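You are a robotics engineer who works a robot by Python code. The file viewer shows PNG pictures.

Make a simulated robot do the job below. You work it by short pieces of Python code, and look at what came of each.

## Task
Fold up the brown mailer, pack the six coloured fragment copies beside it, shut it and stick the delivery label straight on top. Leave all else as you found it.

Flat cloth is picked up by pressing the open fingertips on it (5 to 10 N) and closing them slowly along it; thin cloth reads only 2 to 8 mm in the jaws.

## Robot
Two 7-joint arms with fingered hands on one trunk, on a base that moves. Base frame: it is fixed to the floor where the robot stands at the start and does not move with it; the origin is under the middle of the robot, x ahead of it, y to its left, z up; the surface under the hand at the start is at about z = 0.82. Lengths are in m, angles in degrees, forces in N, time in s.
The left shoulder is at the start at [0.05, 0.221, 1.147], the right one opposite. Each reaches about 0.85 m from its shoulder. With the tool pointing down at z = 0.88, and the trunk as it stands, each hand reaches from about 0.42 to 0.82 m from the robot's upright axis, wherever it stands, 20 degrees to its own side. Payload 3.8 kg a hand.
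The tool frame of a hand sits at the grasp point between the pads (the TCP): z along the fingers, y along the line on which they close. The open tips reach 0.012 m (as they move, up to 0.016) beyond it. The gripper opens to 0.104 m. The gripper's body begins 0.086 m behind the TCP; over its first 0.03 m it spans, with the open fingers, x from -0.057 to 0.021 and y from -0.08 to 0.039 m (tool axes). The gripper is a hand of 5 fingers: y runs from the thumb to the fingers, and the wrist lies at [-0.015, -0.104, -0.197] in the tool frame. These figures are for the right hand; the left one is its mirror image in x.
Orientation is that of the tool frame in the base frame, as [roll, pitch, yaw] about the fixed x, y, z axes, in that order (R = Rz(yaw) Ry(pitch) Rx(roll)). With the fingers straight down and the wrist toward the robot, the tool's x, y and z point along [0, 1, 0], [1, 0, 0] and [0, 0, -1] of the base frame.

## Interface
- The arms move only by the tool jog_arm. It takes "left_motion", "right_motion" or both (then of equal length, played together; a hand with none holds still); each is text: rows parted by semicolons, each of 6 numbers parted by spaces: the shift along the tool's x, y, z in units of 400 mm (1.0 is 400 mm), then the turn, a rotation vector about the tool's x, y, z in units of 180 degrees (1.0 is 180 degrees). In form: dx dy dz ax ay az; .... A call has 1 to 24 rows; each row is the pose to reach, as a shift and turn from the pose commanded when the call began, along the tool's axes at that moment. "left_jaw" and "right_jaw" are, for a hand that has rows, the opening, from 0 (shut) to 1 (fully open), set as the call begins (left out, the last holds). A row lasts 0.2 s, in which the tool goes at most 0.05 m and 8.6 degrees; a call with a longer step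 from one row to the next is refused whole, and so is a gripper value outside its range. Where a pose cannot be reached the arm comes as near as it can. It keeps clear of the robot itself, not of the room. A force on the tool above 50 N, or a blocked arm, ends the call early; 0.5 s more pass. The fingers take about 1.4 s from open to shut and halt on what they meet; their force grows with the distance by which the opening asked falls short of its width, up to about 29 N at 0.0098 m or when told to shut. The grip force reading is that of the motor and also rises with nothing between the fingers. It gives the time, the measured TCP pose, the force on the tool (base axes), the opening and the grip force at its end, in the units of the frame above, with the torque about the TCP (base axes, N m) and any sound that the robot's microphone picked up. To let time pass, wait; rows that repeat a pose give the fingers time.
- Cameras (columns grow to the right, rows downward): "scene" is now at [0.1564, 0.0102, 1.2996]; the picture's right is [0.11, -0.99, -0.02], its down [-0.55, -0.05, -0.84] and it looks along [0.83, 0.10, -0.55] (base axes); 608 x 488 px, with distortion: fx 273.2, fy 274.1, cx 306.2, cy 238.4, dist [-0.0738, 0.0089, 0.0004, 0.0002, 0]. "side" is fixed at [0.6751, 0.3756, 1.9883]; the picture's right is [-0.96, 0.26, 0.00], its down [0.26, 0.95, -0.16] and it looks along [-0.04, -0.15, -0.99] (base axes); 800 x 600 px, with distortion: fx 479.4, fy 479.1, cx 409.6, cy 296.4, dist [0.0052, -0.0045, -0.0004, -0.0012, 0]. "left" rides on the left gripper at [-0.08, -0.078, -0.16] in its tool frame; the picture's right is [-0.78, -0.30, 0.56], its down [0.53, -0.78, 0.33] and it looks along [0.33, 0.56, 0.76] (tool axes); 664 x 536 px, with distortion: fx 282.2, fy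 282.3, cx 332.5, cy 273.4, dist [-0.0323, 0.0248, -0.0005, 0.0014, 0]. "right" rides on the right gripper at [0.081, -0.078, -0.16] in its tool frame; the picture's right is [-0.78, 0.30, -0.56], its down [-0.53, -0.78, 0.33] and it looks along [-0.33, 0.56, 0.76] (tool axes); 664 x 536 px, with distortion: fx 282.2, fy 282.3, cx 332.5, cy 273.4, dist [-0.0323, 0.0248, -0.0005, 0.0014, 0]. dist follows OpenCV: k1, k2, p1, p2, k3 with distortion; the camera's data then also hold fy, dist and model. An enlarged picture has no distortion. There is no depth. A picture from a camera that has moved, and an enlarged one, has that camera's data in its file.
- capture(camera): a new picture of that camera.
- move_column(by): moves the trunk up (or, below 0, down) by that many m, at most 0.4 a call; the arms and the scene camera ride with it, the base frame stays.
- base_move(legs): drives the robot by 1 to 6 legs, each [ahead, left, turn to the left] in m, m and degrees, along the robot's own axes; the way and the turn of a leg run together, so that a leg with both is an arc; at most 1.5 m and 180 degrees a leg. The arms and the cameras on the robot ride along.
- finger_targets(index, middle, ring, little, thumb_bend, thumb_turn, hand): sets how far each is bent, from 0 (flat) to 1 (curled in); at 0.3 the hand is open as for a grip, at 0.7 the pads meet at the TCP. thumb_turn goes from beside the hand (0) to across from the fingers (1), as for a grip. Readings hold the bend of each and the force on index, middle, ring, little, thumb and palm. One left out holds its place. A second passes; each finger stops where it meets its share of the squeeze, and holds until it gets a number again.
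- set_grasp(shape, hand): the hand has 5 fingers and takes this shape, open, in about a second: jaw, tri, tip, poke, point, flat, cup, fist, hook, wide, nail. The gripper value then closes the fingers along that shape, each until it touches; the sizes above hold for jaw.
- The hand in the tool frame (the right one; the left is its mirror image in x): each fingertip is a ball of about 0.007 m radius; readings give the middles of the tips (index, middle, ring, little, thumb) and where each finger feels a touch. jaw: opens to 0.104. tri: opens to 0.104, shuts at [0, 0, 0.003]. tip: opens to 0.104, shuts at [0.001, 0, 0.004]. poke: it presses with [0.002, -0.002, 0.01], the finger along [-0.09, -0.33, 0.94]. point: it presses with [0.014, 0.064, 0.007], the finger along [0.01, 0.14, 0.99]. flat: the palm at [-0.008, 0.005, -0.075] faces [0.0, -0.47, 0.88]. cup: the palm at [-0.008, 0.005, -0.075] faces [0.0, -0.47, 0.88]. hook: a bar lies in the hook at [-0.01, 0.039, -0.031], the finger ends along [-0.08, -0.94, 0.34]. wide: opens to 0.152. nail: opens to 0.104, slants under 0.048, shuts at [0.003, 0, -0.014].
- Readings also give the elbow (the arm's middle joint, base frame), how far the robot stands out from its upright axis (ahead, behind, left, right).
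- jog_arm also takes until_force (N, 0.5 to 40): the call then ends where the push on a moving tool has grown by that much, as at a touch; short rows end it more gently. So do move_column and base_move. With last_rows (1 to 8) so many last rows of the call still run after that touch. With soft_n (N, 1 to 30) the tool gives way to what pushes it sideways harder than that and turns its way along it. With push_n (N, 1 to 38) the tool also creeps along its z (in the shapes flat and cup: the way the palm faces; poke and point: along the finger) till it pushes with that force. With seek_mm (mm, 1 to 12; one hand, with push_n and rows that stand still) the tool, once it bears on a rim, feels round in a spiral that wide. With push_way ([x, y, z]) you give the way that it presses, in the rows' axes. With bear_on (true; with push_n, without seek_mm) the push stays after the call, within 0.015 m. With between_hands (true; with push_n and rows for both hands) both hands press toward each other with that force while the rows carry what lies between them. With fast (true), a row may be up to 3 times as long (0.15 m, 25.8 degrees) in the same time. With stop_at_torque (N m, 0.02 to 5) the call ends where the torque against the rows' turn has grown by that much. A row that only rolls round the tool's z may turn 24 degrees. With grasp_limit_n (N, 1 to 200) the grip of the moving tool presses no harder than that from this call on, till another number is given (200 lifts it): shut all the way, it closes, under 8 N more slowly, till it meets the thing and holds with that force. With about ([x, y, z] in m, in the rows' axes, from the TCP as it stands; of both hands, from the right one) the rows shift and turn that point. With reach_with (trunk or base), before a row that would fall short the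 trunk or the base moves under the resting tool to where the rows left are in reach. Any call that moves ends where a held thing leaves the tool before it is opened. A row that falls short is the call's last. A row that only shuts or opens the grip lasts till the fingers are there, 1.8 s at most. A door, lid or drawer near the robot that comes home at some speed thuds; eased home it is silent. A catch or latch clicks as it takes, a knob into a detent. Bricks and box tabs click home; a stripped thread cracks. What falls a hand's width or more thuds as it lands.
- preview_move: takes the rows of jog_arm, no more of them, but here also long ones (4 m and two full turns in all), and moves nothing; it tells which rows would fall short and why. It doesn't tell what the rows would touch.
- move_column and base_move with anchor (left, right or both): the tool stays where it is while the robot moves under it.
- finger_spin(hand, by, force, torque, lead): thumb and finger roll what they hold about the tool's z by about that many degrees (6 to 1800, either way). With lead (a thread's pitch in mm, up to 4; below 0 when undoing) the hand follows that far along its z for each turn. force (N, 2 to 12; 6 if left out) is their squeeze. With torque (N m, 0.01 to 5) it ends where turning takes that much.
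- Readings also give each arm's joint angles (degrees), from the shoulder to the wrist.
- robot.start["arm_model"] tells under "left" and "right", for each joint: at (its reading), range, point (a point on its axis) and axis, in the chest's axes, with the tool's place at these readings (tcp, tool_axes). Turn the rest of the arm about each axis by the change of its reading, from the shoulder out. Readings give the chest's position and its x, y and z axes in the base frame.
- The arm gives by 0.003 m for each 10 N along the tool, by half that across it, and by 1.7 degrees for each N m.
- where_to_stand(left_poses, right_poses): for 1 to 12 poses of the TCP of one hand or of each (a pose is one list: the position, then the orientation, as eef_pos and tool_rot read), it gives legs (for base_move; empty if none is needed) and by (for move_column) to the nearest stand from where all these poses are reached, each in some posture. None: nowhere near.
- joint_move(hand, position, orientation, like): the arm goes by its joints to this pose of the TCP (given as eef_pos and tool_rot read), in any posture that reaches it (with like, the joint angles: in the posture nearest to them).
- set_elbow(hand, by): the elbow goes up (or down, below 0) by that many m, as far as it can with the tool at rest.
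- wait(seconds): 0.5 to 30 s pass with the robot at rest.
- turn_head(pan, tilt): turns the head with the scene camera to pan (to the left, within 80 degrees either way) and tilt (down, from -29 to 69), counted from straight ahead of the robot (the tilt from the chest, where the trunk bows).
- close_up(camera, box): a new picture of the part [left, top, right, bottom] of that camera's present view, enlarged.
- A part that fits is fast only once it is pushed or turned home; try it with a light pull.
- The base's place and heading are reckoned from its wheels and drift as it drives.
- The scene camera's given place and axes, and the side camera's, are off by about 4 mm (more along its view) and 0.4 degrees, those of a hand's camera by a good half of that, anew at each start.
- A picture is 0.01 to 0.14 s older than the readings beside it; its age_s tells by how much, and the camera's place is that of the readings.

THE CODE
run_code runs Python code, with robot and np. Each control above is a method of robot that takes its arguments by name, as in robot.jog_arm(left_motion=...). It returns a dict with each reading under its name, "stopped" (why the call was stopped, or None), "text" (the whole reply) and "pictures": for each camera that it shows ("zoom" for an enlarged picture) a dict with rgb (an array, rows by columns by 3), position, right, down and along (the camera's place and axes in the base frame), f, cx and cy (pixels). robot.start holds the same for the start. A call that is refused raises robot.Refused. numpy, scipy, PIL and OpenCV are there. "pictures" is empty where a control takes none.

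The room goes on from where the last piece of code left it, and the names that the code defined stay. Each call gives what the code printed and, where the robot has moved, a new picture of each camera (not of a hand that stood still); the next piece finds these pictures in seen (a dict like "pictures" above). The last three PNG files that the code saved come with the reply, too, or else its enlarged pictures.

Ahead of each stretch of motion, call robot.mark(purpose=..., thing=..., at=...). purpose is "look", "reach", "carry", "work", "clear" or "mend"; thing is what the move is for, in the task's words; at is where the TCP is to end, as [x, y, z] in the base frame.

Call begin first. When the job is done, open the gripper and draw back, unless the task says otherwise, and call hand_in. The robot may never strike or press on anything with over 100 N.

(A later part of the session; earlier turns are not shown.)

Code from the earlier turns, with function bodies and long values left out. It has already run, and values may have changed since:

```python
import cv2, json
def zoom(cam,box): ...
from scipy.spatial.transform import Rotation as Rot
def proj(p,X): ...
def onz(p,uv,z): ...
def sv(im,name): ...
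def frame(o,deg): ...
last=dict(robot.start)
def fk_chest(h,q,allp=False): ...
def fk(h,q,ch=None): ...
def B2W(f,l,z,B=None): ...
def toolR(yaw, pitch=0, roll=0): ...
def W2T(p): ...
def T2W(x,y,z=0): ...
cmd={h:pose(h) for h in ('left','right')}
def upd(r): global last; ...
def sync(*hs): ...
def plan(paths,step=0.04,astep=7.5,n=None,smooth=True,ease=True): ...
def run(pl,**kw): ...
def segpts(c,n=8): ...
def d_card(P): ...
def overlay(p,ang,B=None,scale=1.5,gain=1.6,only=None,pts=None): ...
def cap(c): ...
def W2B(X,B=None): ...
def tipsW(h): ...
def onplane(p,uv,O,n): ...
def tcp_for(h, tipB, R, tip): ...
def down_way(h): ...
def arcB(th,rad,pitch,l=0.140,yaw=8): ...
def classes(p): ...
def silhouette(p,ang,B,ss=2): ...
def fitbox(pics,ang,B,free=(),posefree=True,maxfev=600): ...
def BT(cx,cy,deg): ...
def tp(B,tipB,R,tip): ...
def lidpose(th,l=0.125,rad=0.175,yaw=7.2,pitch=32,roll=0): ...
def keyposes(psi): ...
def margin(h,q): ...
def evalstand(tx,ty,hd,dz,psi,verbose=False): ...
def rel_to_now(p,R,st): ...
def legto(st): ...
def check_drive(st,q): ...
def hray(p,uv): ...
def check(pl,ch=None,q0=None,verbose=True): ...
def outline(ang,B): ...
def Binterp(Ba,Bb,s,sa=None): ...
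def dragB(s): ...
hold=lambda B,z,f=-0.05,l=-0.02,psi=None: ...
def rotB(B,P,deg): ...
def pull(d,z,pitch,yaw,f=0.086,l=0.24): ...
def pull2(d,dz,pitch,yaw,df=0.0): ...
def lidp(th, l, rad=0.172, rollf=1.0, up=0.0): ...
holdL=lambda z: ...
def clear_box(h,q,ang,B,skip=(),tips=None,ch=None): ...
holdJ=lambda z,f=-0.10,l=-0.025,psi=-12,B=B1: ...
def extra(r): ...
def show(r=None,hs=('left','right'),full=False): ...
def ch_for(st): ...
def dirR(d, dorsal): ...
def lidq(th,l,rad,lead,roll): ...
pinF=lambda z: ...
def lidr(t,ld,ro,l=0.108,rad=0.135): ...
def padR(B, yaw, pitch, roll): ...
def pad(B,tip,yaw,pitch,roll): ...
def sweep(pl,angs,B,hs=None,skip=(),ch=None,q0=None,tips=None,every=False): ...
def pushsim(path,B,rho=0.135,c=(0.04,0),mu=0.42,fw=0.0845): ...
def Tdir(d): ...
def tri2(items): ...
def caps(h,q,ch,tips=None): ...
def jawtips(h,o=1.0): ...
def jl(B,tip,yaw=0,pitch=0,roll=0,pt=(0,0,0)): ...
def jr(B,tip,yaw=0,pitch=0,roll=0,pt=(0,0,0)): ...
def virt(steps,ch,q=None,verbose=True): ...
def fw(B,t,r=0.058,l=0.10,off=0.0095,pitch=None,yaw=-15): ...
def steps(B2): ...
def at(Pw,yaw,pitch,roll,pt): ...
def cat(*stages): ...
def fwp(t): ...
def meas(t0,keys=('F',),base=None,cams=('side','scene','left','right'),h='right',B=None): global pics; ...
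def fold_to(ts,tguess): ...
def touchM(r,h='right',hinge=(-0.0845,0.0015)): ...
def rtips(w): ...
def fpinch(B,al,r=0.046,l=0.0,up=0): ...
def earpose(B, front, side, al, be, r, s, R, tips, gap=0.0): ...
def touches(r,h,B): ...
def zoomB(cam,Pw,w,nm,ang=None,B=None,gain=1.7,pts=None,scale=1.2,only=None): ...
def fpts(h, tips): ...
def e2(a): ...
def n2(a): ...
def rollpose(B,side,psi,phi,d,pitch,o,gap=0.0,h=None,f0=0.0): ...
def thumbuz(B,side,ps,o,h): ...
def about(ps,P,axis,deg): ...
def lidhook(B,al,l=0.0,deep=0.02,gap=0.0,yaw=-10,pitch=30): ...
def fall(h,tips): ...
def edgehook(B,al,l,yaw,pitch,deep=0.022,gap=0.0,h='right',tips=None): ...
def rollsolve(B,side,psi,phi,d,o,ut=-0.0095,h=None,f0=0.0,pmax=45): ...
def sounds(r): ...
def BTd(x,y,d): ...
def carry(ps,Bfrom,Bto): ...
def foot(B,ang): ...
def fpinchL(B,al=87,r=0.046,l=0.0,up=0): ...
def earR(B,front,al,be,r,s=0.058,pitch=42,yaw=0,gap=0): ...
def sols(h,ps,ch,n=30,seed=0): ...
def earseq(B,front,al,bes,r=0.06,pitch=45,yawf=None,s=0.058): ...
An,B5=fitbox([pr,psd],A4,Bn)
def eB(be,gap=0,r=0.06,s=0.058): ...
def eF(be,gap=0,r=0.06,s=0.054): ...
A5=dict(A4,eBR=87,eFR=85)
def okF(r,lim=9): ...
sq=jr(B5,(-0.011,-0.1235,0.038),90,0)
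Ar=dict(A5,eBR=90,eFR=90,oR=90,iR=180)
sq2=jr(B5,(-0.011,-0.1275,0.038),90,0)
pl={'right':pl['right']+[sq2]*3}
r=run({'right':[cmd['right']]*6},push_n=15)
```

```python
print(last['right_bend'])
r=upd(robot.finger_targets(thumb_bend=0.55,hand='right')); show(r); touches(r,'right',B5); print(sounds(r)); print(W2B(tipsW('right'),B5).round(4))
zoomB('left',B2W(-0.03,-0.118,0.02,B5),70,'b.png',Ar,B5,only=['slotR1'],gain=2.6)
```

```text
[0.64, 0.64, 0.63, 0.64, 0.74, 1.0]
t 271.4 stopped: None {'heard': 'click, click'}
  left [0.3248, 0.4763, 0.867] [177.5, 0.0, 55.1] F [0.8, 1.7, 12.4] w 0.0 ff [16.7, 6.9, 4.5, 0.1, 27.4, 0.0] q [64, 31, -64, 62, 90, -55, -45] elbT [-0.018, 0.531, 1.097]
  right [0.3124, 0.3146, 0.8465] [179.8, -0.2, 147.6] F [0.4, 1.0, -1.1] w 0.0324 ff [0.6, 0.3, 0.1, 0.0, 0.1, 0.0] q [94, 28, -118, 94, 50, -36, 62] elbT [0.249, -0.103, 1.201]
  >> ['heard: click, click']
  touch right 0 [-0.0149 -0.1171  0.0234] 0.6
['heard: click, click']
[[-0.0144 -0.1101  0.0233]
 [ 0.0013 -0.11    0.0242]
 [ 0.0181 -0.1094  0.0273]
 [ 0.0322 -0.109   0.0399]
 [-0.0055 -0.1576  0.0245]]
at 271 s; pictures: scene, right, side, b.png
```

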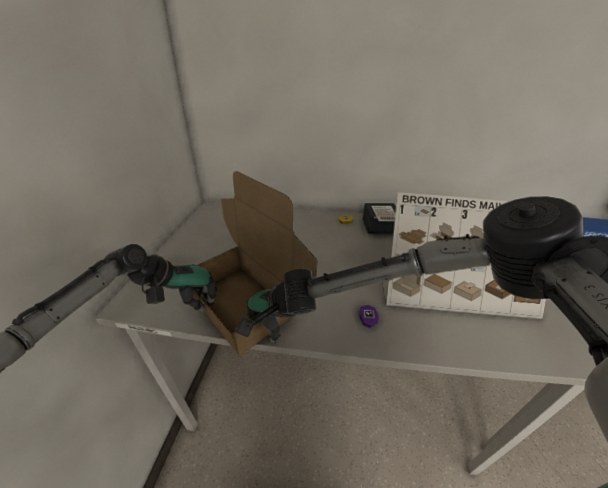

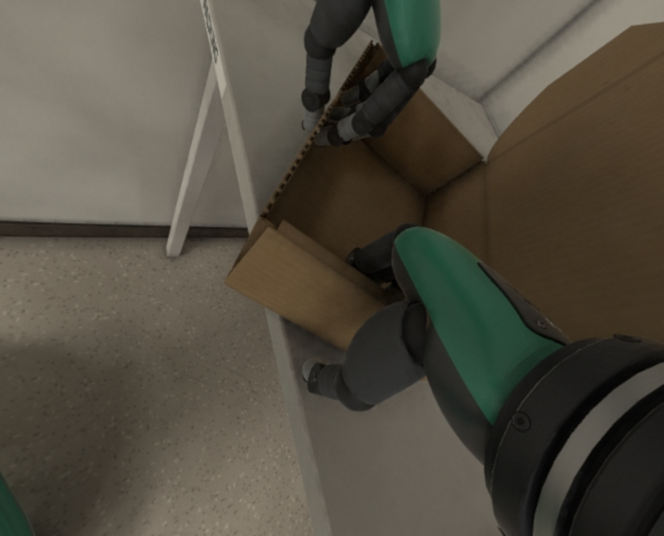

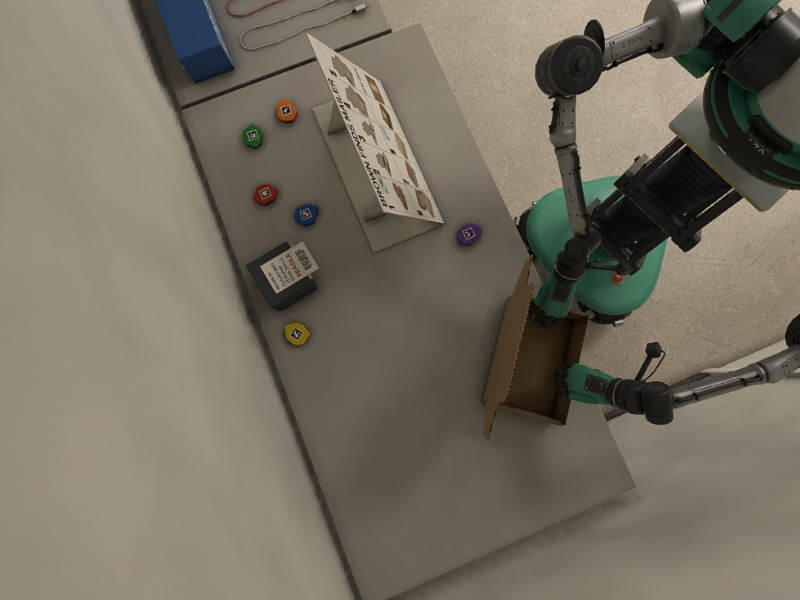

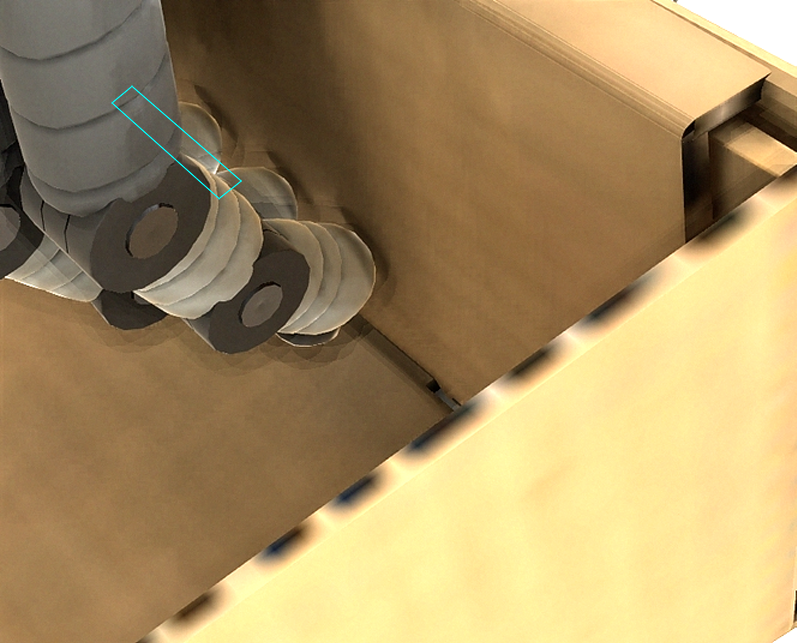

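```python
sync('right')
A6=dict(Bk=89,F=86,eFL=90,eBL=90,oL=90,iL=180,eFR=90,eBR=90,oR=90,iR=180)
psd=cap('side'); print(fitbox([psd],A6,B5))
z=zoom('side',[500,60,800,340]); sv(np.clip(np.asarray(z['rgb'])*1.8,0,255).astype('uint8'),'a.png')
z1=zoom('side',[225,85,345,235]); sv(np.clip(np.asarray(z1['rgb'])*1.6,0,255).astype('uint8'),'b.png')
z2=zoom('side',[235,225,345,355]); sv(np.clip(np.asarray(z2['rgb'])*1.6,0,255).astype('uint8'),'c.png')
q=last['right_joint angles']; t,R,pts,axs=fk('right',q); print(np.linalg.norm(pts[3]-pts[1]),np.linalg.norm(pts[5]-pts[3]),pts.round(3))
print([k for k in robot.start.keys()]); print(robot.start['text'][:1500])
```

```text
({'Bk': 89.0, 'F': 86.0, 'eFL': 90.0, 'eBL': 90.0, 'oL': 90.0, 'iL': 180.0, 'eFR': 90.0, 'eBR': 90.0, 'oR': 90.0, 'iR': 180.0}, (array([0.393 , 0.4217]), -30.64))
0.29348240807140014 0.3292503546874646 [[-0.066 -0.028  1.219]
 [-0.035 -0.089  1.219]
 [ 0.053 -0.092  1.218]
 [ 0.257 -0.07   1.203]
 [ 0.281  0.023  1.151]
 [ 0.269  0.218  1.044]
 [ 0.286  0.246  1.   ]]
['stopped', 'text', 'time_s', 'left_eef_pos', 'left_tool_rot', 'left_wrist_force', 'left_wrist_torque', 'left_width', 'left_grasp_force', 'left_shape', 'left_bend', 'left_finger forces', 'left_fingertips', 'left_joint angles', 'left_elbow', 'right_eef_pos', 'right_tool_rot', 'right_wrist_force', 'right_wrist_torque', 'right_width', 'right_grasp_force', 'right_shape', 'right_bend', 'right_finger forces', 'right_fingertips', 'right_joint angles', 'right_elbow', 'trunk travel left (down, up)', 'robot x, y, heading', 'stands out', 'chest position', 'chest axes', 'head pan, tilt', 'pictures', 'arm_model']
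time_s: 0.0
left_eef_pos: [0.5075, 0.2645, 1.0793]
left_tool_rot: [180.0, 0.0, 90.1]
left_wrist_force: [-0.6, 0.1, 0.4]
left_wrist_torque: [0.01, 0.02, 0.01]
left_width: 0.1035
left_grasp_force: 0.0
left_shape: jaw
left_bend: [0.3, 0.3, 0.3, 0.3, 0.3, 0.97]
left_finger forces: [0.0, 0.0, 0.0, 0.0, 0.1, 0.0]
left_fingertips: [[-0.0062, 0.0585, 0.0034], [0.0113, 0.0591, 0.0035], [0.0287, 0.0596, -0.0006], [0.0423, 0.0572, -0.0186], [0.0004, -0.0587, 0.0026]]
left_joint angles: [56.2, 36.6, -9.8, 115.6, 42.2, -115.0, 24.9]
left_elbow: [0.2478, 0.392, 1.0115]
right_eef_pos: [0.4769, -0.1454, 1.011]
right_tool_rot: [180.0, 0.0, 90.0]
right_wrist_force: [0.6, 0.0, 0.1]
right_wrist_torque: [0.02, -0.03, 0.0]
right_width: 0.1035
right_grasp_force: 0.1
right_shape: jaw
right_bend: [0.3, 0.3, 0.3, 0.3, 0.3, 0.97]
right_finger forces: [0.0, 0.0, 0.0, 0.0, 0.0, 0.0]
right_fingertips: [[0.0062, 0.0583, 0.0026], [-0.0109, 0.0593, 0.0039], [-0.0281, 0.0586, 0.0003], [-0.0425, 0.0566, -0.0195], [-0.0001, -0.0588, 0.0018]]
right_joint angles: [50.2, 28.3, -25.5, 126.6, 30.8, -115.0, 40.4]
right_elbow: [0.2459, -0.3475, 0.9698]
trunk travel left (down, up): [-0.225, 0.231]
robot x, y, heading: [-0.0009, 0.0038, 0.1]
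stands out: [0.585, 0.316, 0.467, 0.419]
chest position: [0.0112, -0.0006, 1.1525]
chest axes: [[0.99, 0.0, -0.1411], [0.0, 1.0, 0.0], [0.1411, 0.0, 0.99]]
head pan, tilt: [6.2, 25.3]
at 271 s; pictures: a.png, b.png, c.png
```

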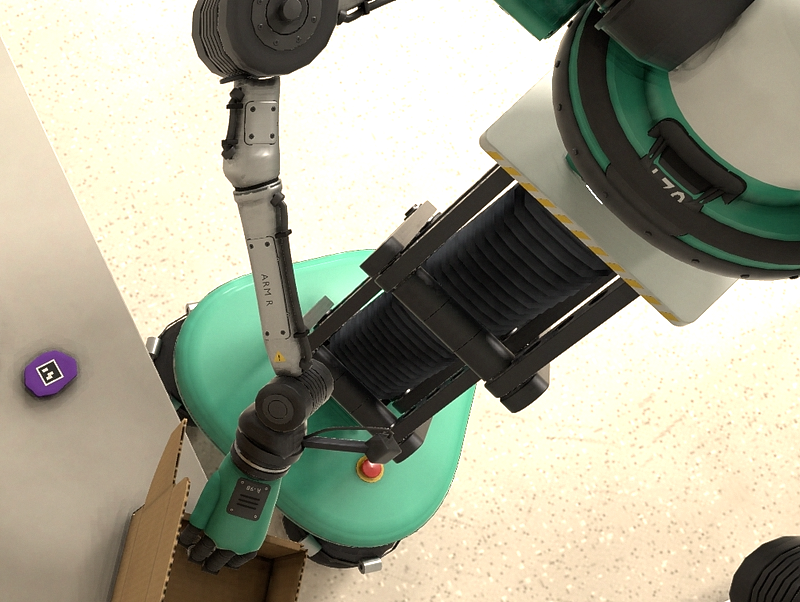

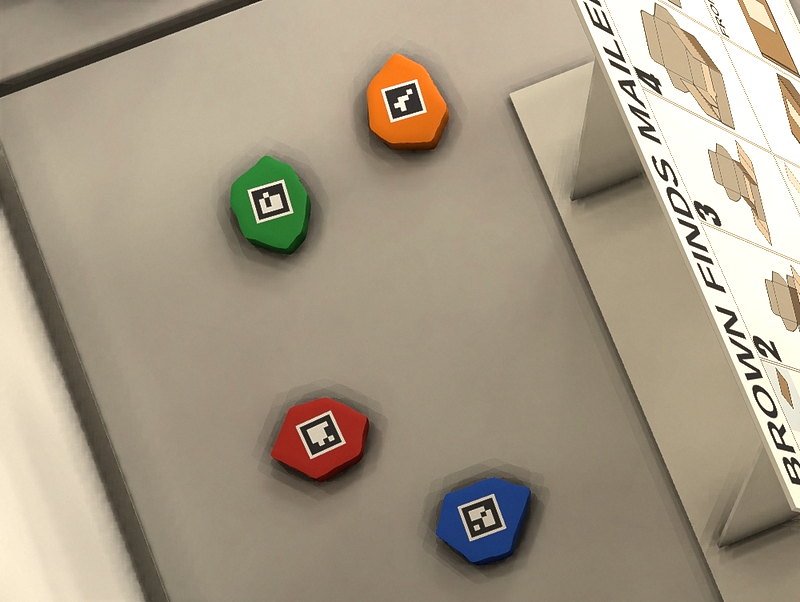

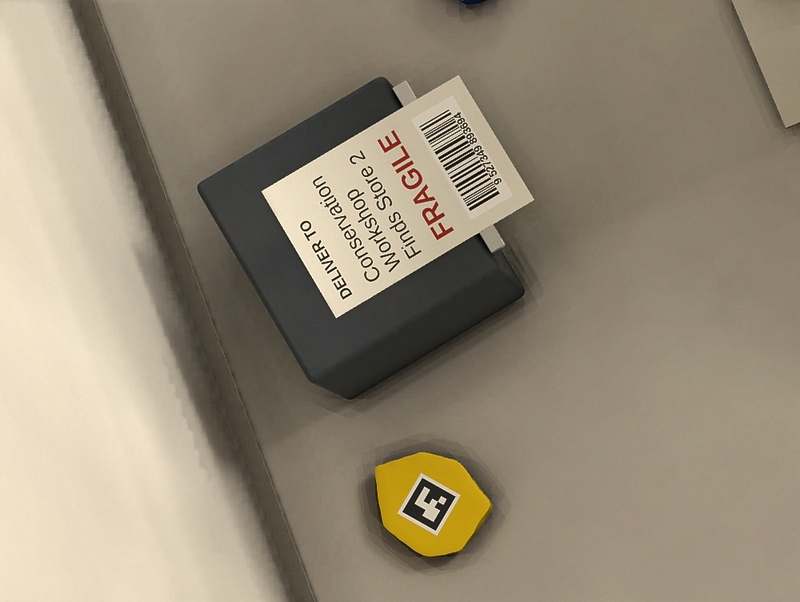

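```python
x,y,hd=last['robot x, y, heading']; O_,eF_,eL_=frame((x,y),hd)
def sag(p,uvL,uvR,O,eL,eF):
    best=None
    for zz in np.arange(0.1,1.2,0.005):
        a=onz(p,uvL,zz); b=onz(p,uvR,zz); m=((a+b)/2-O)@eL
        if best is None or abs(m)<best[0]: best=(abs(m),zz,((a+b)/2-O)@eF,np.linalg.norm(a-b)/2)
    return np.round(best,3)
print('platform',sag(z,(680,325),(480,142),O_,eL_,eF_))
print('knee',sag(z,(505,408),(362,270),O_,eL_,eF_))
s0=robot.start['pictures']['side']; sv(cv2.resize(np.clip(np.asarray(s0['rgb'])[30:400,480:800]*1.8,0,255).astype('uint8'),None,fx=2.5,fy=2.5,interpolation=cv2.INTER_CUBIC),'a.png')
```

```text
Traceback (most recent call last):
  File "code146", line 8, in <module>
    print('platform',sag(z,(680,325),(480,142),O_,eL_,eF_))
                     ~~~^^^^^^^^^^^^^^^^^^^^^^^^^^^^^^^^^^
  File "code146", line 7, in sag
    return np.round(best,3)
           ~~~~~~~~^^^^^^^^
ValueError: setting an array element with a sequence. The requested array has an inhomogeneous shape after 1 dimensions. The detected shape was (4,) + inhomogeneous part.
at 271 s; pictures: none, as the robot has not moved
```

```python
def on1(p,uv,zz): return np.array(onz(p,uv,zz)).reshape(-1)[:3]
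def sag(p,uvL,uvR,O,eL,eF):
    best=None
    for zz in np.arange(0.1,1.2,0.005):
        a=on1(p,uvL,zz); b=on1(p,uvR,zz); m=((a+b)/2-O)@eL
        if best is None or abs(m)<best[0]: best=(abs(m),zz,((a+b)/2-O)@eF,np.linalg.norm(a-b)/2)
    return np.round(best,3)
print('platform',sag(z,(680,325),(480,142),O_,eL_,eF_))
print('knee',sag(z,(505,408),(362,270),O_,eL_,eF_))
for zz in (0.5,0.6,0.7,0.8,0.9):
    a=on1(z,(680,325),zz)-O_; b=on1(z,(480,142),zz)-O_; c_=on1(z,(505,408),zz)-O_; d_=on1(z,(362,270),zz)-O_
    print(zz,[np.round([v@eF_,v@eL_],3).tolist() for v in (a,b,c_,d_)])
s0=robot.start['pictures']['side']; sv(cv2.resize(np.clip(np.asarray(s0['rgb'])[30:400,480:800]*1.8,0,255).astype('uint8'),None,fx=2.5,fy=2.5,interpolation=cv2.INTER_CUBIC),'a.png')
```

```text
platform [0.    0.975 0.065 0.138]
knee [0.    0.74  0.119 0.123]
0.5 [[-0.316, 0.262], [-0.312, -0.142], [-0.026, 0.171], [-0.025, -0.121]]
0.6 [[-0.236, 0.236], [-0.232, -0.142], [0.035, 0.151], [0.035, -0.122]]
0.7 [[-0.156, 0.21], [-0.152, -0.141], [0.095, 0.131], [0.096, -0.122]]
0.8 [[-0.076, 0.184], [-0.073, -0.14], [0.155, 0.111], [0.156, -0.123]]
0.9 [[0.004, 0.157], [0.007, -0.139], [0.216, 0.091], [0.216, -0.123]]
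at 271 s; pictures: a.png
```

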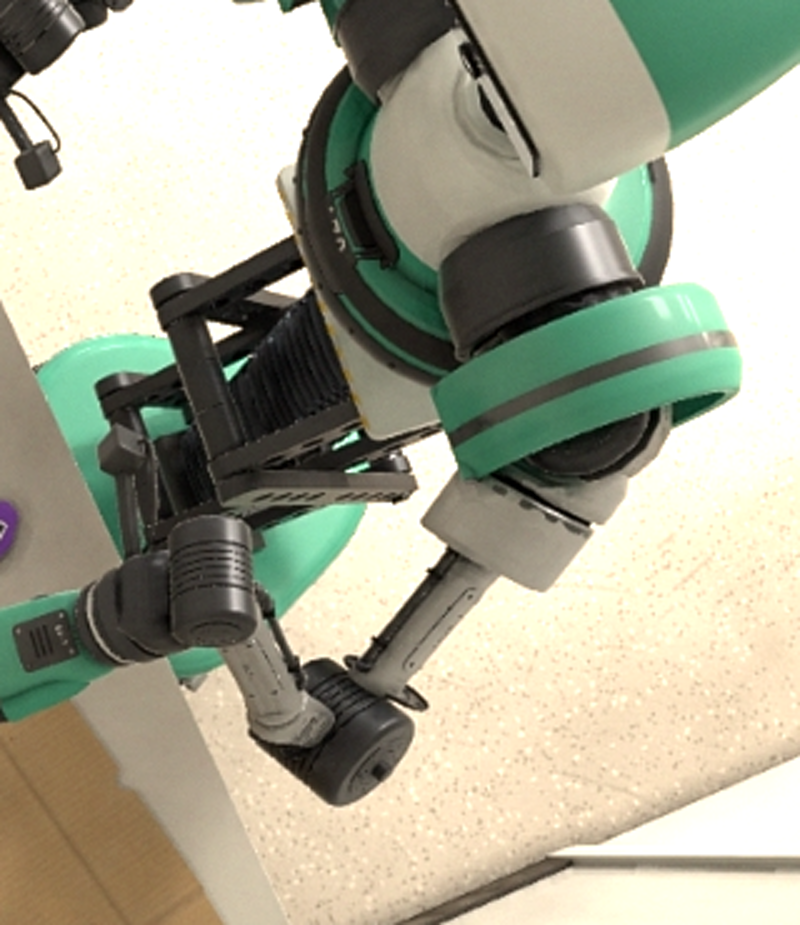

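```python
psd=cap('side'); psc=cap('scene')
FR0=dict(yellow=(0.915,0.212),blue=(0.825,-0.075),red=(0.91,-0.155),green=(0.91,-0.32),orange=(0.81,-0.365),purple=(0.442,0.093))
def zat(cam,pc,P,w):
    u=proj(pc,np.array([P]))[0]; return zoom(cam,[int(u[0]-w),int(u[1]-w*0.78),int(u[0]+w),int(u[1]+w*0.78)])
ZS={k:zat('side',psd,np.r_[v,0.835],34) for k,v in FR0.items()}
ZC={k:zat('scene',psc,np.r_[FR0[k],0.835],26) for k in ('purple','yellow')}
def marker(p):
    g=cv2.cvtColor(np.asarray(p['rgb']),cv2.COLOR_RGB2GRAY)
    for d in (cv2.aruco.DICT_4X4_50,cv2.aruco.DICT_4X4_1000,cv2.aruco.DICT_5X5_100):
        P=cv2.aruco.DetectorParameters(); P.cornerRefinementMethod=cv2.aruco.CORNER_REFINE_SUBPIX; P.adaptiveThreshWinSizeMax=63
        c,i,_=cv2.aruco.ArucoDetector(cv2.aruco.getPredefinedDictionary(d),P).detectMarkers(g)
        if i is not None: return {int(a):b[0] for a,b in zip(i.ravel(),c)}
    return {}
for k,p in list(ZS.items())+list(ZC.items()):
    m=marker(p); print(k,{i:(np.round(np.mean([on1(p,u,0.835) for u in c],0),4).tolist(),round(float(np.linalg.norm(on1(p,c[0],0.835)-on1(p,c[1],0.835))),4)) for i,c in m.items()})
def g8(p,g=1.7): return np.clip(np.asarray(p['rgb'])*g,0,255).astype('uint8')
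sv(np.hstack([g8(ZC['purple']),g8(ZC['yellow'])]),'a.png')
sv(np.vstack([np.hstack([cv2.resize(g8(ZS[k]),(400,312)) for k in ks]) for ks in (('yellow','blue','red'),('green','orange','purple'))]),'b.png')
```

```text
yellow {}
blue {}
red {}
green {}
orange {}
purple {}
purple {}
yellow {}
at 271 s; pictures: a.png, b.png
```

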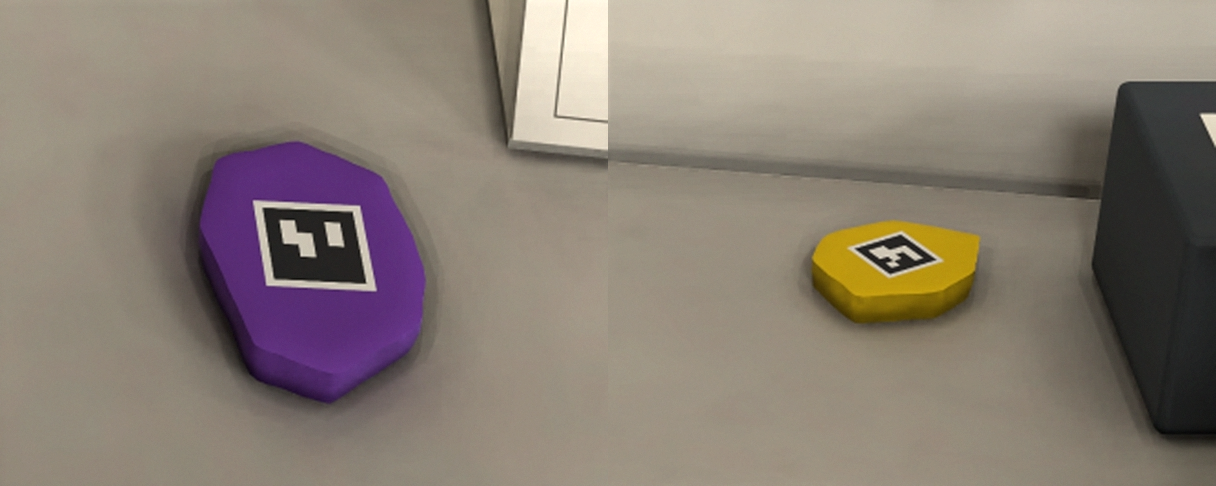

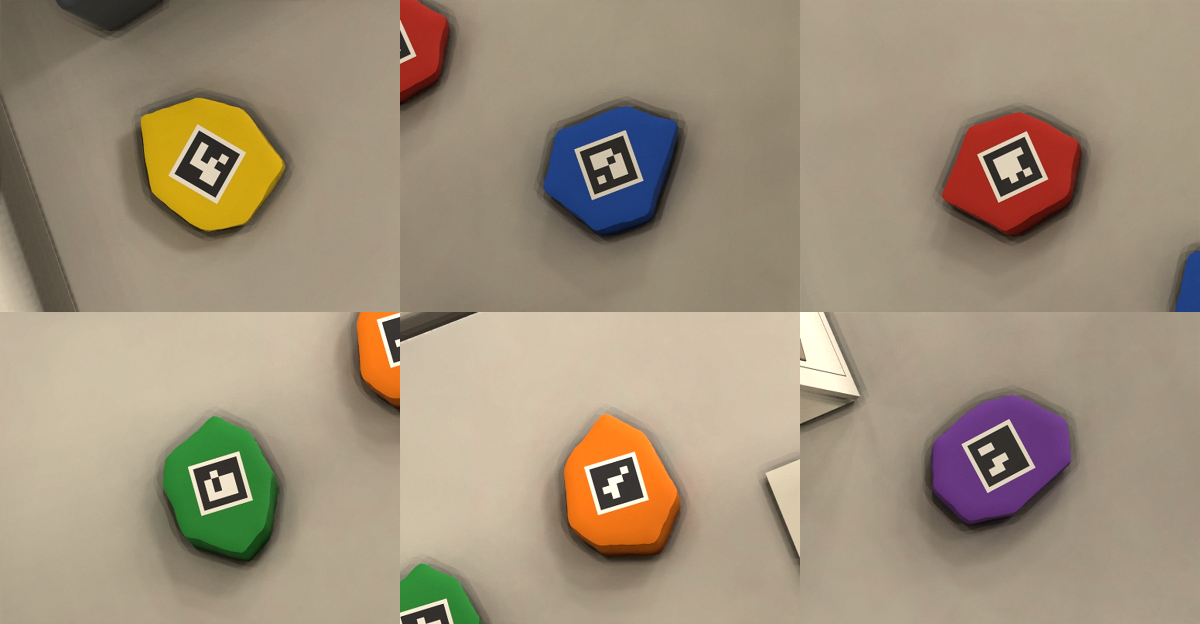

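```python
from scipy.spatial import ConvexHull
HF=0.011
def fragpoly(p,cen=None,h=HF):
    im=np.asarray(p['rgb']); hsv=cv2.cvtColor(im,cv2.COLOR_RGB2HSV); m=((hsv[...,1]>105)&(hsv[...,2]>25)).astype('uint8')
    m=cv2.morphologyEx(m,cv2.MORPH_OPEN,np.ones((3,3),'uint8'))
    cs,_=cv2.findContours(m,cv2.RETR_EXTERNAL,cv2.CHAIN_APPROX_NONE); c0=np.array(im.shape[1::-1])/2 if cen is None else np.array(cen)
    c=min([c for c in cs if cv2.contourArea(c)>800],key=lambda c:np.linalg.norm(c[:,0].mean(0)-c0))[:,0].astype(float)
    c=c[ConvexHull(c).vertices]
    top=np.array([on1(p,u,0.82+h) for u in c])[:,:2]; bot=np.array([on1(p,u,0.8205) for u in c])[:,:2]
    ar,I=cv2.intersectConvexConvex((top*1000).astype('float32'),(bot*1000).astype('float32'))
    I=cv2.approxPolyDP(I,0.7,True)[:,0]/1000.
    return I[ConvexHull(I).vertices]
def cen(P):
    M=cv2.moments((P*1000).astype('float32')); return np.array([M['m10'],M['m01']])/M['m00']/1000
FP={k:fragpoly(p) for k,p in ZS.items()}
def hit(P,c,d,off,rad=0.007):
    # ball moving along -d on the line offset 'off'; returns distance from c and contact normal
    n=np.array([-d[1],d[0]]); C=(P*1000).astype('float32'); s=0.06
    f=lambda X:-cv2.pointPolygonTest(C,(float(X[0]*1000),float(X[1]*1000)),True)/1000
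    for _ in range(200):
        X=c+off*n+s*d; e=f(X)-rad
        if e<1e-4: break
        s-=e
        if s<-0.02: return None
    g=np.array([f(X+[5e-4,0])-f(X-[5e-4,0]),f(X+[0,5e-4])-f(X-[0,5e-4])]); g/=np.linalg.norm(g)
    return s,np.degrees(np.arctan2(g@n,g@d))
for k,P in FP.items():
    c_=cen(P); print(k,np.round(c_,4),'T',np.round(W2T(np.r_[c_,0.82])[:2],3),'area %.0f'%(cv2.contourArea((P*1000).astype('float32'))))
    row=[]
    for a in range(0,180,10):
        d=np.array([np.cos(np.radians(a+7.2)),np.sin(np.radians(a+7.2))])
        h1=hit(P,c_,d,0.007);h2=hit(P,c_,d,-0.010);h3=hit(P,c_,-d,-0.001)
        row.append('%d:%.0f(%.0f,%.0f|%.0f)'%(a,(max(h1[0],h2[0])+h3[0]-0.014)*1000,h1[1],h2[1],h3[1]))
    print('   ',' '.join(row))
im=np.full((800,800,3),255,'uint8')
for k,P in FP.items():
    T=W2T(np.c_[P,np.zeros(len(P))]); uv=np.c_[(0.2-T[:,1])*1000,(1.02-T[:,0])*1000].astype('int32'); cv2.polylines(im,[uv],True,(0,0,0),1); cv2.putText(im,k,tuple(uv.mean(0).astype(int)-[20,0]),0,0.4,(200,0,0))
sv(im,'a.png')
```

```text
yellow [0.9142 0.2138] T [0.934 0.098] area 2327
    0:51(27,-9|18) 10:49(18,-19|8) 20:49(16,-14|-2) 30:49(6,-4|-12) 40:51(-4,-12|-2) 50:52(-7,-16|1) 60:52(17,-24|-2) 70:53(7,-34|-12) 80:55(-3,-27|-10) 90:55(14,-13|-4) 100:55(20,-23|-14) 110:58(10,-21|-24) 120:61(8,-16|-29) 130:62(-2,-10|21) 140:60(-8,-20|22) 150:58(29,-22|12) 160:55(38,-32|11) 170:56(28,-14|1)
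blue [ 0.8226 -0.0727] T [ 0.807 -0.175] area 2122
    0:55(31,-33|-33) 10:62(21,-27|-21) 20:61(11,11|29) 30:55(1,1|21) 40:54(-6,-9|11) 50:53(25,-19|1) 60:52(15,-29|16) 70:50(18,-28|18) 80:48(8,-5|8) 90:48(-2,-15|-2) 100:48(34,-12|-12) 110:48(30,-22|-22) 120:52(20,-31|-22) 130:52(10,6|0) 140:49(0,0|7) 150:50(-5,-10|-3) 160:53(-13,-20|-13) 170:58(-23,-30|-23)
red [ 0.9091 -0.1517] T [ 0.883 -0.264] area 2115
    0:59(40,-41|-22) 10:61(30,-35|20) 20:58(20,12|19) 30:53(10,10|9) 40:50(-0,-0|6) 50:51(14,-10|-4) 60:51(19,-20|-7) 70:49(29,-30|14) 80:49(19,-12|4) 90:48(9,-11|-6) 100:48(-1,-1|-16) 110:51(1,-11|-13) 120:52(3,-21|2) 130:51(17,-31|9) 140:50(7,-30|-1) 150:52(-3,-22|-11) 160:55(-2,-13|-21) 170:60(-3,-23|-31)
green [ 0.9055 -0.314 ] T [ 0.859 -0.425] area 2184
    0:47(1,-17|-1) 10:49(-8,-9|-6) 20:50(12,-19|-10) 30:51(15,-29|-20) 40:53(12,-38|-13) 50:54(2,-18|-8) 60:57(-8,-12|-18) 70:61(-8,-18|-11) 80:63(6,-28|13) 90:58(31,-38|22) 100:57(21,-21|12) 110:56(26,1|2) 120:54(30,1|-8) 130:54(20,-9|-10) 140:52(19,3|15) 150:49(9,-0|5) 160:48(19,-10|-5) 170:47(9,-12|11)
orange [ 0.806  -0.3584] T [ 0.755 -0.457] area 2358
    0:50(4,-16|8) 10:49(19,-26|-2) 20:49(9,-36|-12) 30:51(-1,-18|-22) 40:55(5,-11|-15) 50:56(17,-21|-9) 60:57(7,-31|-19) 70:61(-3,-11|-29) 80:65(-2,-13|-4) 90:65(8,-23|24) 100:60(29,-33|22) 110:58(29,-32|12) 120:57(19,6|2) 130:54(9,-1|4) 140:53(22,-1|-6) 150:51(24,-11|14) 160:50(28,-21|4) 170:49(18,-8|-6)
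purple [0.4412 0.0841] T [0.448 0.028] area 2257
    0:62(20,-24|-9) 10:62(12,-34|13) 20:59(7,-13|18) 30:57(10,-8|8) 40:56(42,-18|9) 50:55(32,-10|2) 60:55(22,-10|3) 70:51(12,12|15) 80:47(29,2|5) 90:46(19,-8|-3) 100:45(9,-18|1) 110:45(-1,-8|-7) 120:47(-11,-11|-11) 130:52(-21,-21|-21) 140:58(-4,-31|-27) 150:59(11,-41|6) 160:59(1,-51|-4) 170:61(1,-12|-14)
at 271 s; pictures: a.png
```

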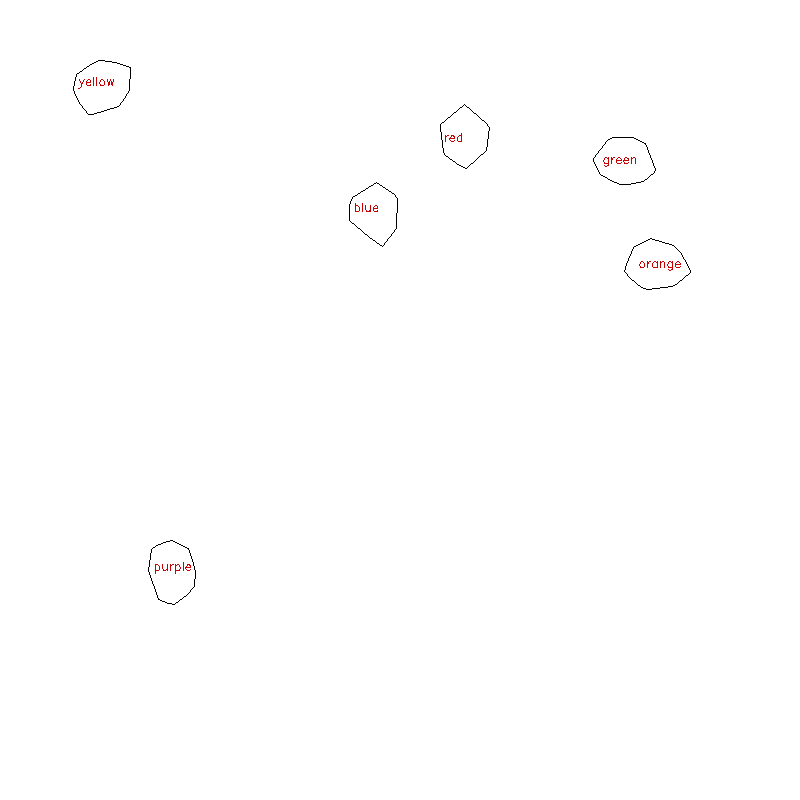

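```python
FC={k:cen(P)-np.array([0.002,0.004]) for k,P in FP.items()}
FT={k:W2T(np.r_[c,0.82])[:2] for k,c in FC.items()}
def ch_at(Tx,Ty,hdT,zc,back=None):
    back=np.interp(zc,[1.1525,1.2226,1.385],[0.012,-0.009,-0.03]) if back is None else back; pit=np.interp(zc,[1.1525,1.2226,1.385],[8.1,4.0,0.0])
    Rz=Rot.from_euler('z',hdT+7.2,degrees=True).as_matrix(); p=np.r_[T2W(Tx,Ty)[:2],zc]+Rz@np.array([back,0,0])
    return p,Rz@Rot.from_euler('y',pit,degrees=True).as_matrix()
def d_box(T,lo,hi):
    return np.linalg.norm(np.maximum(0,np.maximum(np.array(lo)-T,T-np.array(hi))),axis=1)
def env_clear(h,q,ch,tips,skipfing=True):
    best={}
    for c in caps(h,q,ch,tips):
        P=segpts(c); T=W2T(P); fing=(c[0][0]=='f' and c[0]!='fore') or c[0]=='thumb'
        vals=dict(card=d_card(P).min(),strut=min(d_box(T,(0.56,y_-0.005,0.82),(0.68,y_+0.005,0.93)).min() for y_ in (-0.10,-0.36)),disp=d_box(T,(0.82,-0.125,0.82),(0.985,0.015,0.905)).min(),back=1.01-T[:,0].max(),wall=0.755-T[:,1].max())
        if not fing: vals['table']=np.hypot(np.maximum(0,0.329-T[:,0]),np.maximum(0,T[:,2]-0.82)).min()
        for k,v in vals.items():
            if k not in best or v-c[3]<best[k][0]: best[k]=(round(float(v-c[3]),3),c[0])
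    return best
def pickpose(k,yawT,roll,z=0.8325,h='right',C=None):
    R=toolR(yawT+7.2,0,roll); sx=1 if h=='right' else -1
    return np.r_[(FC[k] if C is None else C),z-0.004]-R@np.array([-0.001*sx,0,0.004]),R
print(toolR(97.2,0,20)[:,2])
S0={h:fk(h,last[h+'_joint angles'],(np.zeros(3),np.eye(3)))[2][1] for h in ('left','right')}; print(S0)
def geo(h,ps,ch,sw=(0,30,60)):
    m=np.array([1 if h=='right' else -1,1,1.]); S=ch[0]+ch[1]@S0[h]; W=ps[0]+ps[1]@(np.array([-0.015,-0.104,-0.197])*m); d=np.linalg.norm(W-S); u=(W-S)/d
    if d>0.615: return 0.6-d,None
    a=(0.2935**2-0.329**2+d*d)/(2*d); rr=np.sqrt(max(0,0.2935**2-a*a)); up=np.array([0,0,1.])-u*u[2]; up/=np.linalg.norm(up); side=np.cross(u,up)*m[0]
    out=[]
    for s in sw:
        E=S+a*u+rr*(np.cos(np.radians(s))*up+np.sin(np.radians(s))*side); P=E+np.linspace(0,1,10)[:,None]*(W-E); out.append(d_card(P).min()-0.04)
    return 0.6-d,out
res=[]
for zc in (1.25,1.31,1.37):
  for hdT,Tx in ((20,0.125),(35,0.12),(50,0.125),(65,0.135),(80,0.15)):
    for Ty in (-0.25,-0.2,-0.15,-0.1,-0.05):
        ch_=ch_at(Tx,Ty,hdT,zc); row={}
        for k in ('blue','red','green','orange','yellow'):
            b=(-9,)
            for yw in range(-30,131,20):
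                for rl in (-10,0,10,20):
                    m_,o=geo('right',pickpose(k,yw,rl),ch_,sw=(45,))
                    s=min(m_,o[0]) if o else m_
                    if s>b[0]: b=(round(float(s),3),yw,rl)
            row[k]=b
        res.append((min(v[0] for v in row.values()),zc,hdT,Tx,Ty,row))
for r_ in sorted(res,key=lambda x:-x[0])[:14]: print(r_)
```

```text
[-0.33932321 -0.04286649 -0.93969262]
{'left': array([3.970e-02, 2.211e-01, 2.000e-04]), 'right': array([ 3.970e-02, -2.211e-01,  2.000e-04])}
(0.028, 1.25, 80, 0.15, -0.2, {'blue': (0.068, 110, 0), 'red': (0.058, -30, -10), 'green': (0.028, 50, 0), 'orange': (0.062, 10, 20), 'yellow': (0.043, -10, 20)})
(0.027, 1.31, 80, 0.15, -0.15, {'blue': (0.056, 110, -10), 'red': (0.059, -30, -10), 'green': (0.027, -30, -10), 'orange': (0.03, -10, 20), 'yellow': (0.03, -10, 20)})
(0.022, 1.31, 80, 0.15, -0.1, {'blue': (0.048, 90, 0), 'red': (0.052, -30, -10), 'green': (0.022, -30, -10), 'orange': (0.022, -10, 20), 'yellow': (0.046, -10, 20)})
(0.02, 1.25, 65, 0.135, -0.15, {'blue': (0.048, 90, 0), 'red': (0.049, -30, -10), 'green': (0.021, -30, -10), 'orange': (0.062, 10, 20), 'yellow': (0.02, -10, 20)})
(0.02, 1.25, 80, 0.15, -0.25, {'blue': (0.072, 110, 0), 'red': (0.063, -30, -10), 'green': (0.048, 70, -10), 'orange': (0.082, 30, 20), 'yellow': (0.02, -10, 20)})
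(0.02, 1.25, 80, 0.15, -0.15, {'blue': (0.061, 110, 0), 'red': (0.052, -30, -10), 'green': (0.02, -30, -10), 'orange': (0.05, 10, 20), 'yellow': (0.063, -10, 20)})
(0.015, 1.25, 65, 0.135, -0.1, {'blue': (0.042, 90, 0), 'red': (0.044, -30, -10), 'green': (0.015, -30, -10), 'orange': (0.045, 10, 20), 'yellow': (0.039, -10, 20)})
(0.015, 1.31, 65, 0.135, -0.05, {'blue': (0.027, 90, 0), 'red': (0.044, -30, -10), 'green': (0.015, -30, -10), 'orange': (0.023, -10, 20), 'yellow': (0.022, -10, 20)})
(0.014, 1.25, 80, 0.15, -0.1, {'blue': (0.048, 110, 0), 'red': (0.045, -30, -10), 'green': (0.014, -30, -10), 'orange': (0.024, -10, 20), 'yellow': (0.069, -10, 10)})
(0.011, 1.31, 80, 0.15, -0.2, {'blue': (0.063, 110, -10), 'red': (0.064, -30, -10), 'green': (0.033, -30, -10), 'orange': (0.061, 10, 20), 'yellow': (0.011, -10, 20)})
(0.009, 1.25, 65, 0.135, -0.05, {'blue': (0.035, 90, 0), 'red': (0.038, -30, -10), 'green': (0.009, -30, -10), 'orange': (0.025, -10, 20), 'yellow': (0.05, -10, 20)})
(0.007, 1.25, 80, 0.15, -0.05, {'blue': (0.035, 90, 0), 'red': (0.038, -30, -10), 'green': (0.007, -30, -10), 'orange': (0.011, -10, 20), 'yellow': (0.077, 10, 0)})
(0.006, 1.25, 50, 0.125, -0.05, {'blue': (0.028, 90, 0), 'red': (0.031, -30, -10), 'green': (0.006, -30, -10), 'orange': (0.03, -10, 20), 'yellow': (0.009, -10, 20)})
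(0.006, 1.31, 65, 0.135, -0.1, {'blue': (0.039, 90, 0), 'red': (0.049, -30, -10), 'green': (0.022, -30, -10), 'orange': (0.03, -10, 20), 'yellow': (0.006, -10, 20)})
at 271 s; pictures: none, as the robot has not moved
```

```python
import time
def jac(h,q,ch):
    t,Rt,pts,axs=fk(h,q,ch); return np.vstack([np.cross(axs,t-pts).T,0.3*axs.T]),t,Rt,pts
def ikfree(h,p,R,q,ch,it=30):
    q=np.array(q,float)
    for k in range(it):
        J,t,Rt,pts=jac(h,q,ch); e=np.hstack([p-t,0.3*Rot.from_matrix(R@Rt.T).as_rotvec()])
        if np.linalg.norm(e)<3e-4: return q,True
        dq=J.T@np.linalg.solve(J@J.T+1e-4*np.eye(6),e); q=q+np.degrees(dq)*min(1,0.4/np.abs(dq).max())
    return q,False
def wrap(q): return (np.array(q)+180)%360-180
def flipw(q): return wrap(np.array(q)*[1,1,1,1,1,-1,1]+[0,0,0,0,180,0,180])
def swivel(h,pts):
    S,E,W=pts[1],pts[3],pts[5]; u=(W-S)/np.linalg.norm(W-S); up=np.array([0,0,1.])-u*u[2]; up/=np.linalg.norm(up); side=np.cross(u,up)*(1 if h=='right' else -1)
    return np.degrees(np.arctan2((E-S)@side,(E-S)@up))
def ik_sw(h,ps,ch,sw,q=None):
    # solution with a given elbow swivel (0 = up, 90 = outward)
    m=1 if h=='right' else -1; q=np.array(q if q is not None else [70,60,-100*1,80,-40*m,-40,90*m],float)
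    q,ok=ikfree(h,ps[0],ps[1],q,ch,50)
    if not ok: return None
    for k in range(40):
        J,t,Rt,pts=jac(h,q,ch); s=swivel(h,pts); e=wrap(sw-s)
        if abs(e)<1: break
        n=np.linalg.svd(J)[2][-1]; s2=swivel(h,fk(h,q+n*0.5,ch)[2]); g=wrap(s2-s)/0.5
        q,ok=ikfree(h,ps[0],ps[1],q+n*np.clip(e/g if abs(g)>1e-3 else 0,-20,20),ch,10)
        if not ok: return None
    return q
T6=jawtips('right',0.72)
def rate(h,ps,ch,sws=(0,20,40,60),tips=None):
    out=[]; q=None
    for sw in sws[::-1]:
        q=ik_sw(h,ps,ch,sw,q)
        if q is None: return out
        e=env_clear(h,q,ch,T6 if tips is None else tips); e.pop('table',None); k=min(e,key=lambda k:e[k][0])
        qq=max((wrap(q),flipw(q)),key=lambda x:margin(h,x))
        out.append((sw,round(float(margin(h,qq))),e[k][0],k+':'+e[k][1],np.round(qq).astype(int).tolist()))
    return out
t0=time.time()
for st in ((0.165,-0.2,85,1.30),):
    ch_=ch_at(*st); print(st)
    for k,opts in dict(blue=((90,0),(110,0),(70,0),(70,10),(90,10)),red=((90,0),(60,0),(30,0),(0,0),(90,-10)),green=((60,0),(30,0),(0,0),(60,-15),(-20,0)),orange=((60,0),(30,0),(0,0),(60,10),(30,10)),yellow=((30,0),(10,0),(50,-15),(50,0))).items():
        for o in opts:
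            print(k,o,[x[:4] for x in rate('right',pickpose(k,*o),ch_)],(rate('right',pickpose(k,*o),ch_,(40,)) or [[0]*5])[0][4])
print(time.time()-t0)
```

```text
(0.165, -0.2, 85, 1.3)
blue (90, 0) [(60, 9, -0.007, 'disp:f2'), (40, 5, -0.007, 'disp:f2'), (20, 7, -0.007, 'disp:f2'), (0, 27, -0.007, 'disp:f2')] [87, 122, -142, 79, -3, 34, 64]
blue (110, 0) [(60, 6, -0.008, 'disp:f3'), (40, 1, -0.008, 'disp:f3'), (20, 3, -0.008, 'disp:f3'), (0, 26, -0.008, 'disp:f3')] [92, 117, -146, 70, -10, 50, 56]
blue (70, 0) [(60, 10, -0.006, 'disp:f1'), (40, 7, -0.006, 'disp:f1'), (20, 11, -0.006, 'disp:f1'), (0, 30, -0.006, 'disp:f1')] [83, 126, -140, 89, 11, 18, 65]
blue (70, 10) [(60, 8, -0.004, 'disp:f1'), (40, 4, -0.004, 'disp:f1'), (20, 4, -0.004, 'disp:f1'), (0, 19, -0.004, 'disp:f1')] [88, 123, -144, 79, 2, 32, 80]
blue (90, 10) [(60, 5, -0.009, 'disp:f1'), (40, -1, -0.009, 'disp:f1'), (20, -2, -0.009, 'disp:f1'), (0, 15, -0.009, 'disp:f1')] [94, 118, -148, 68, -6, 48, 74]
red (90, 0) [(60, 3, 0.052, 'card:fore'), (40, -3, 0.061, 'back:j6'), (20, -7, 0.057, 'back:j6'), (0, -5, 0.054, 'back:j6')] [-70, 61, 19, 42, -5, 60, 61]
red (60, 0) [(60, 8, 0.043, 'card:fore'), (40, 0, 0.062, 'back:f3'), (20, -7, 0.062, 'back:f3'), (0, -13, 0.062, 'back:f3')] [93, 127, -147, 66, 5, 31, 76]
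red (30, 0) [(60, 7, 0.029, 'card:fore'), (40, 5, 0.051, 'card:fore'), (20, 2, 0.061, 'back:f3'), (0, 7, 0.061, 'back:f3')] [86, 129, -143, 82, 55, 3, 51]
red (0, 0) [(60, 9, 0.026, 'card:fore'), (40, 7, 0.049, 'card:fore'), (20, 11, 0.06, 'card:fore'), (0, 2, 0.063, 'back:f1')] [82, 126, -140, 90, 17, -23, 117]
red (90, -10) [(60, -7, 0.048, 'card:fore'), (40, -16, 0.069, 'card:fore'), (20, -24, 0.074, 'strut:cam'), (0, -32, 0.074, 'strut:cam')] [-82, 55, 30, 58, -180, -45, -130]
green (60, 0) [(60, 4, 0.018, 'card:fore'), (40, -7, 0.03, 'card:fore'), (20, -23, 0.041, 'card:fore'), (0, -24, 0.049, 'card:fore')] [106, 137, -154, 40, -2, 55, 69]
green (30, 0) [(60, -5, 0.011, 'card:fore'), (40, 0, 0.025, 'card:fore'), (20, -12, 0.037, 'card:fore'), (0, -25, 0.048, 'card:fore')] [93, 144, -147, 65, 7, 23, 84]
green (0, 0) [(60, -8, -0.002, 'card:fore'), (40, 2, 0.013, 'card:fore'), (20, -6, 0.027, 'card:fore'), (0, -14, 0.038, 'card:fore')] [88, 144, -145, 79, 9, -5, 107]
green (60, -15) [(60, -6, 0.01, 'card:fore'), (40, 0, 0.022, 'card:fore'), (20, -12, 0.034, 'card:fore'), (0, -26, 0.043, 'card:fore')] [95, 144, -147, 63, 9, 32, 49]
green (-20, 0) [(60, -6, 0.002, 'card:fore'), (40, 4, 0.018, 'card:fore'), (20, -3, 0.032, 'card:fore'), (0, -8, 0.043, 'card:fore')] [86, 141, -144, 84, 24, -21, 113]
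orange (60, 0) [(60, -16, 0.026, 'card:cam'), (40, -7, 0.026, 'card:cam'), (20, -13, 0.026, 'card:cam'), (0, -27, 0.026, 'card:cam')] [93, 154, -146, 65, -5, 46, 61]
orange (30, 0) [(60, -24, -0.003, 'card:cam'), (40, -14, -0.003, 'card:cam'), (20, -10, -0.003, 'card:cam'), (0, -22, -0.003, 'card:cam')] [88, 161, -146, 82, -171, -21, -110]
orange (0, 0) [(60, -27, -0.019, 'card:j6'), (40, -15, -0.007, 'card:fore'), (20, -8, -0.012, 'card:fore'), (0, -17, -0.02, 'card:fore')] [85, 161, -146, 94, -30, -8, 135]
orange (60, 10) [(60, -9, 0.043, 'card:fore'), (40, -2, 0.044, 'card:fore'), (20, -17, 0.043, 'card:fore'), (0, -32, 0.04, 'card:fore')] [100, 149, -149, 51, -8, 61, 70]
orange (30, 10) [(60, -20, 0.006, 'card:cam'), (40, -11, 0.006, 'card:cam'), (20, -12, 0.006, 'card:cam'), (0, -26, 0.006, 'card:cam')] [92, 158, -146, 71, 3, 35, 83]
yellow (30, 0) [(60, 52, 0.01, 'back:f3'), (40, 21, 0.01, 'back:f3'), (20, -14, 0.01, 'back:f3'), (0, -32, 0.01, 'back:f3')] [72, 76, -126, 54, 75, -15, 65]
yellow (10, 0) [(60, 51, 0.011, 'back:f1'), (40, 17, 0.011, 'back:f1'), (20, -15, 0.011, 'back:f1'), (0, -32, 0.011, 'back:f1')] [75, 72, -129, 53, 68, -29, 91]
yellow (50, -15) [(60, 54, 0.017, 'back:f3'), (40, 18, 0.017, 'back:f3'), (20, -15, 0.017, 'back:f3'), (0, -31, 0.017, 'back:f3')] [74, 75, -127, 56, 59, -15, 57]
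yellow (50, 0) [(60, 44, 0.009, 'back:f3'), (40, 23, 0.009, 'back:f3'), (20, -5, 0.009, 'back:f3'), (0, -29, 0.009, 'back:f3')] [60, 76, -114, 46, -26, 12, 149]
2.5809552669525146
at 271 s; pictures: none, as the robot has not moved
```

```python
for h in ('left','right'):
    t,R,pts,axs=fk_chest(h,np.zeros(7),True); print(h,t.round(4),R.round(3),pts.round(4),axs.round(3),sep='\n')
```

```text
left
[ 0.0046  0.2061 -0.8401]
[[ 0.     0.799 -0.602]
 [ 1.    -0.     0.   ]
 [ 0.    -0.602 -0.799]]
[[ 3.970e-02  1.520e-01  2.000e-04]
 [ 3.970e-02  2.211e-01  2.000e-04]
 [ 3.970e-02  2.211e-01 -8.740e-02]
 [ 6.940e-02  2.211e-01 -2.917e-01]
 [ 3.980e-02  2.211e-01 -3.968e-01]
 [ 3.980e-02  2.211e-01 -6.197e-01]
 [ 3.980e-02  2.210e-01 -6.747e-01]]
[[ 0. -1.  0.]
 [ 1.  0.  0.]
 [-0. -0.  1.]
 [-0. -1. -0.]
 [-0. -0.  1.]
 [-0. -1. -0.]
 [-0. -0.  1.]]
right
[ 0.0047 -0.2061 -0.8401]
[[ 0.     0.799 -0.602]
 [ 1.    -0.     0.   ]
 [ 0.    -0.602 -0.799]]
[[ 3.970e-02 -1.521e-01  2.000e-04]
 [ 3.970e-02 -2.211e-01  2.000e-04]
 [ 3.970e-02 -2.212e-01 -8.740e-02]
 [ 6.940e-02 -2.211e-01 -2.918e-01]
 [ 3.980e-02 -2.212e-01 -3.967e-01]
 [ 3.990e-02 -2.211e-01 -6.197e-01]
 [ 4.000e-02 -2.211e-01 -6.747e-01]]
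[[ 0. -1.  0.]
 [-1.  0. -0.]
 [ 0.  0. -1.]
 [-0. -1. -0.]
 [ 0.  0. -1.]
 [-0. -1. -0.]
 [ 0.  0. -1.]]
at 271 s; pictures: none, as the robot has not moved
```

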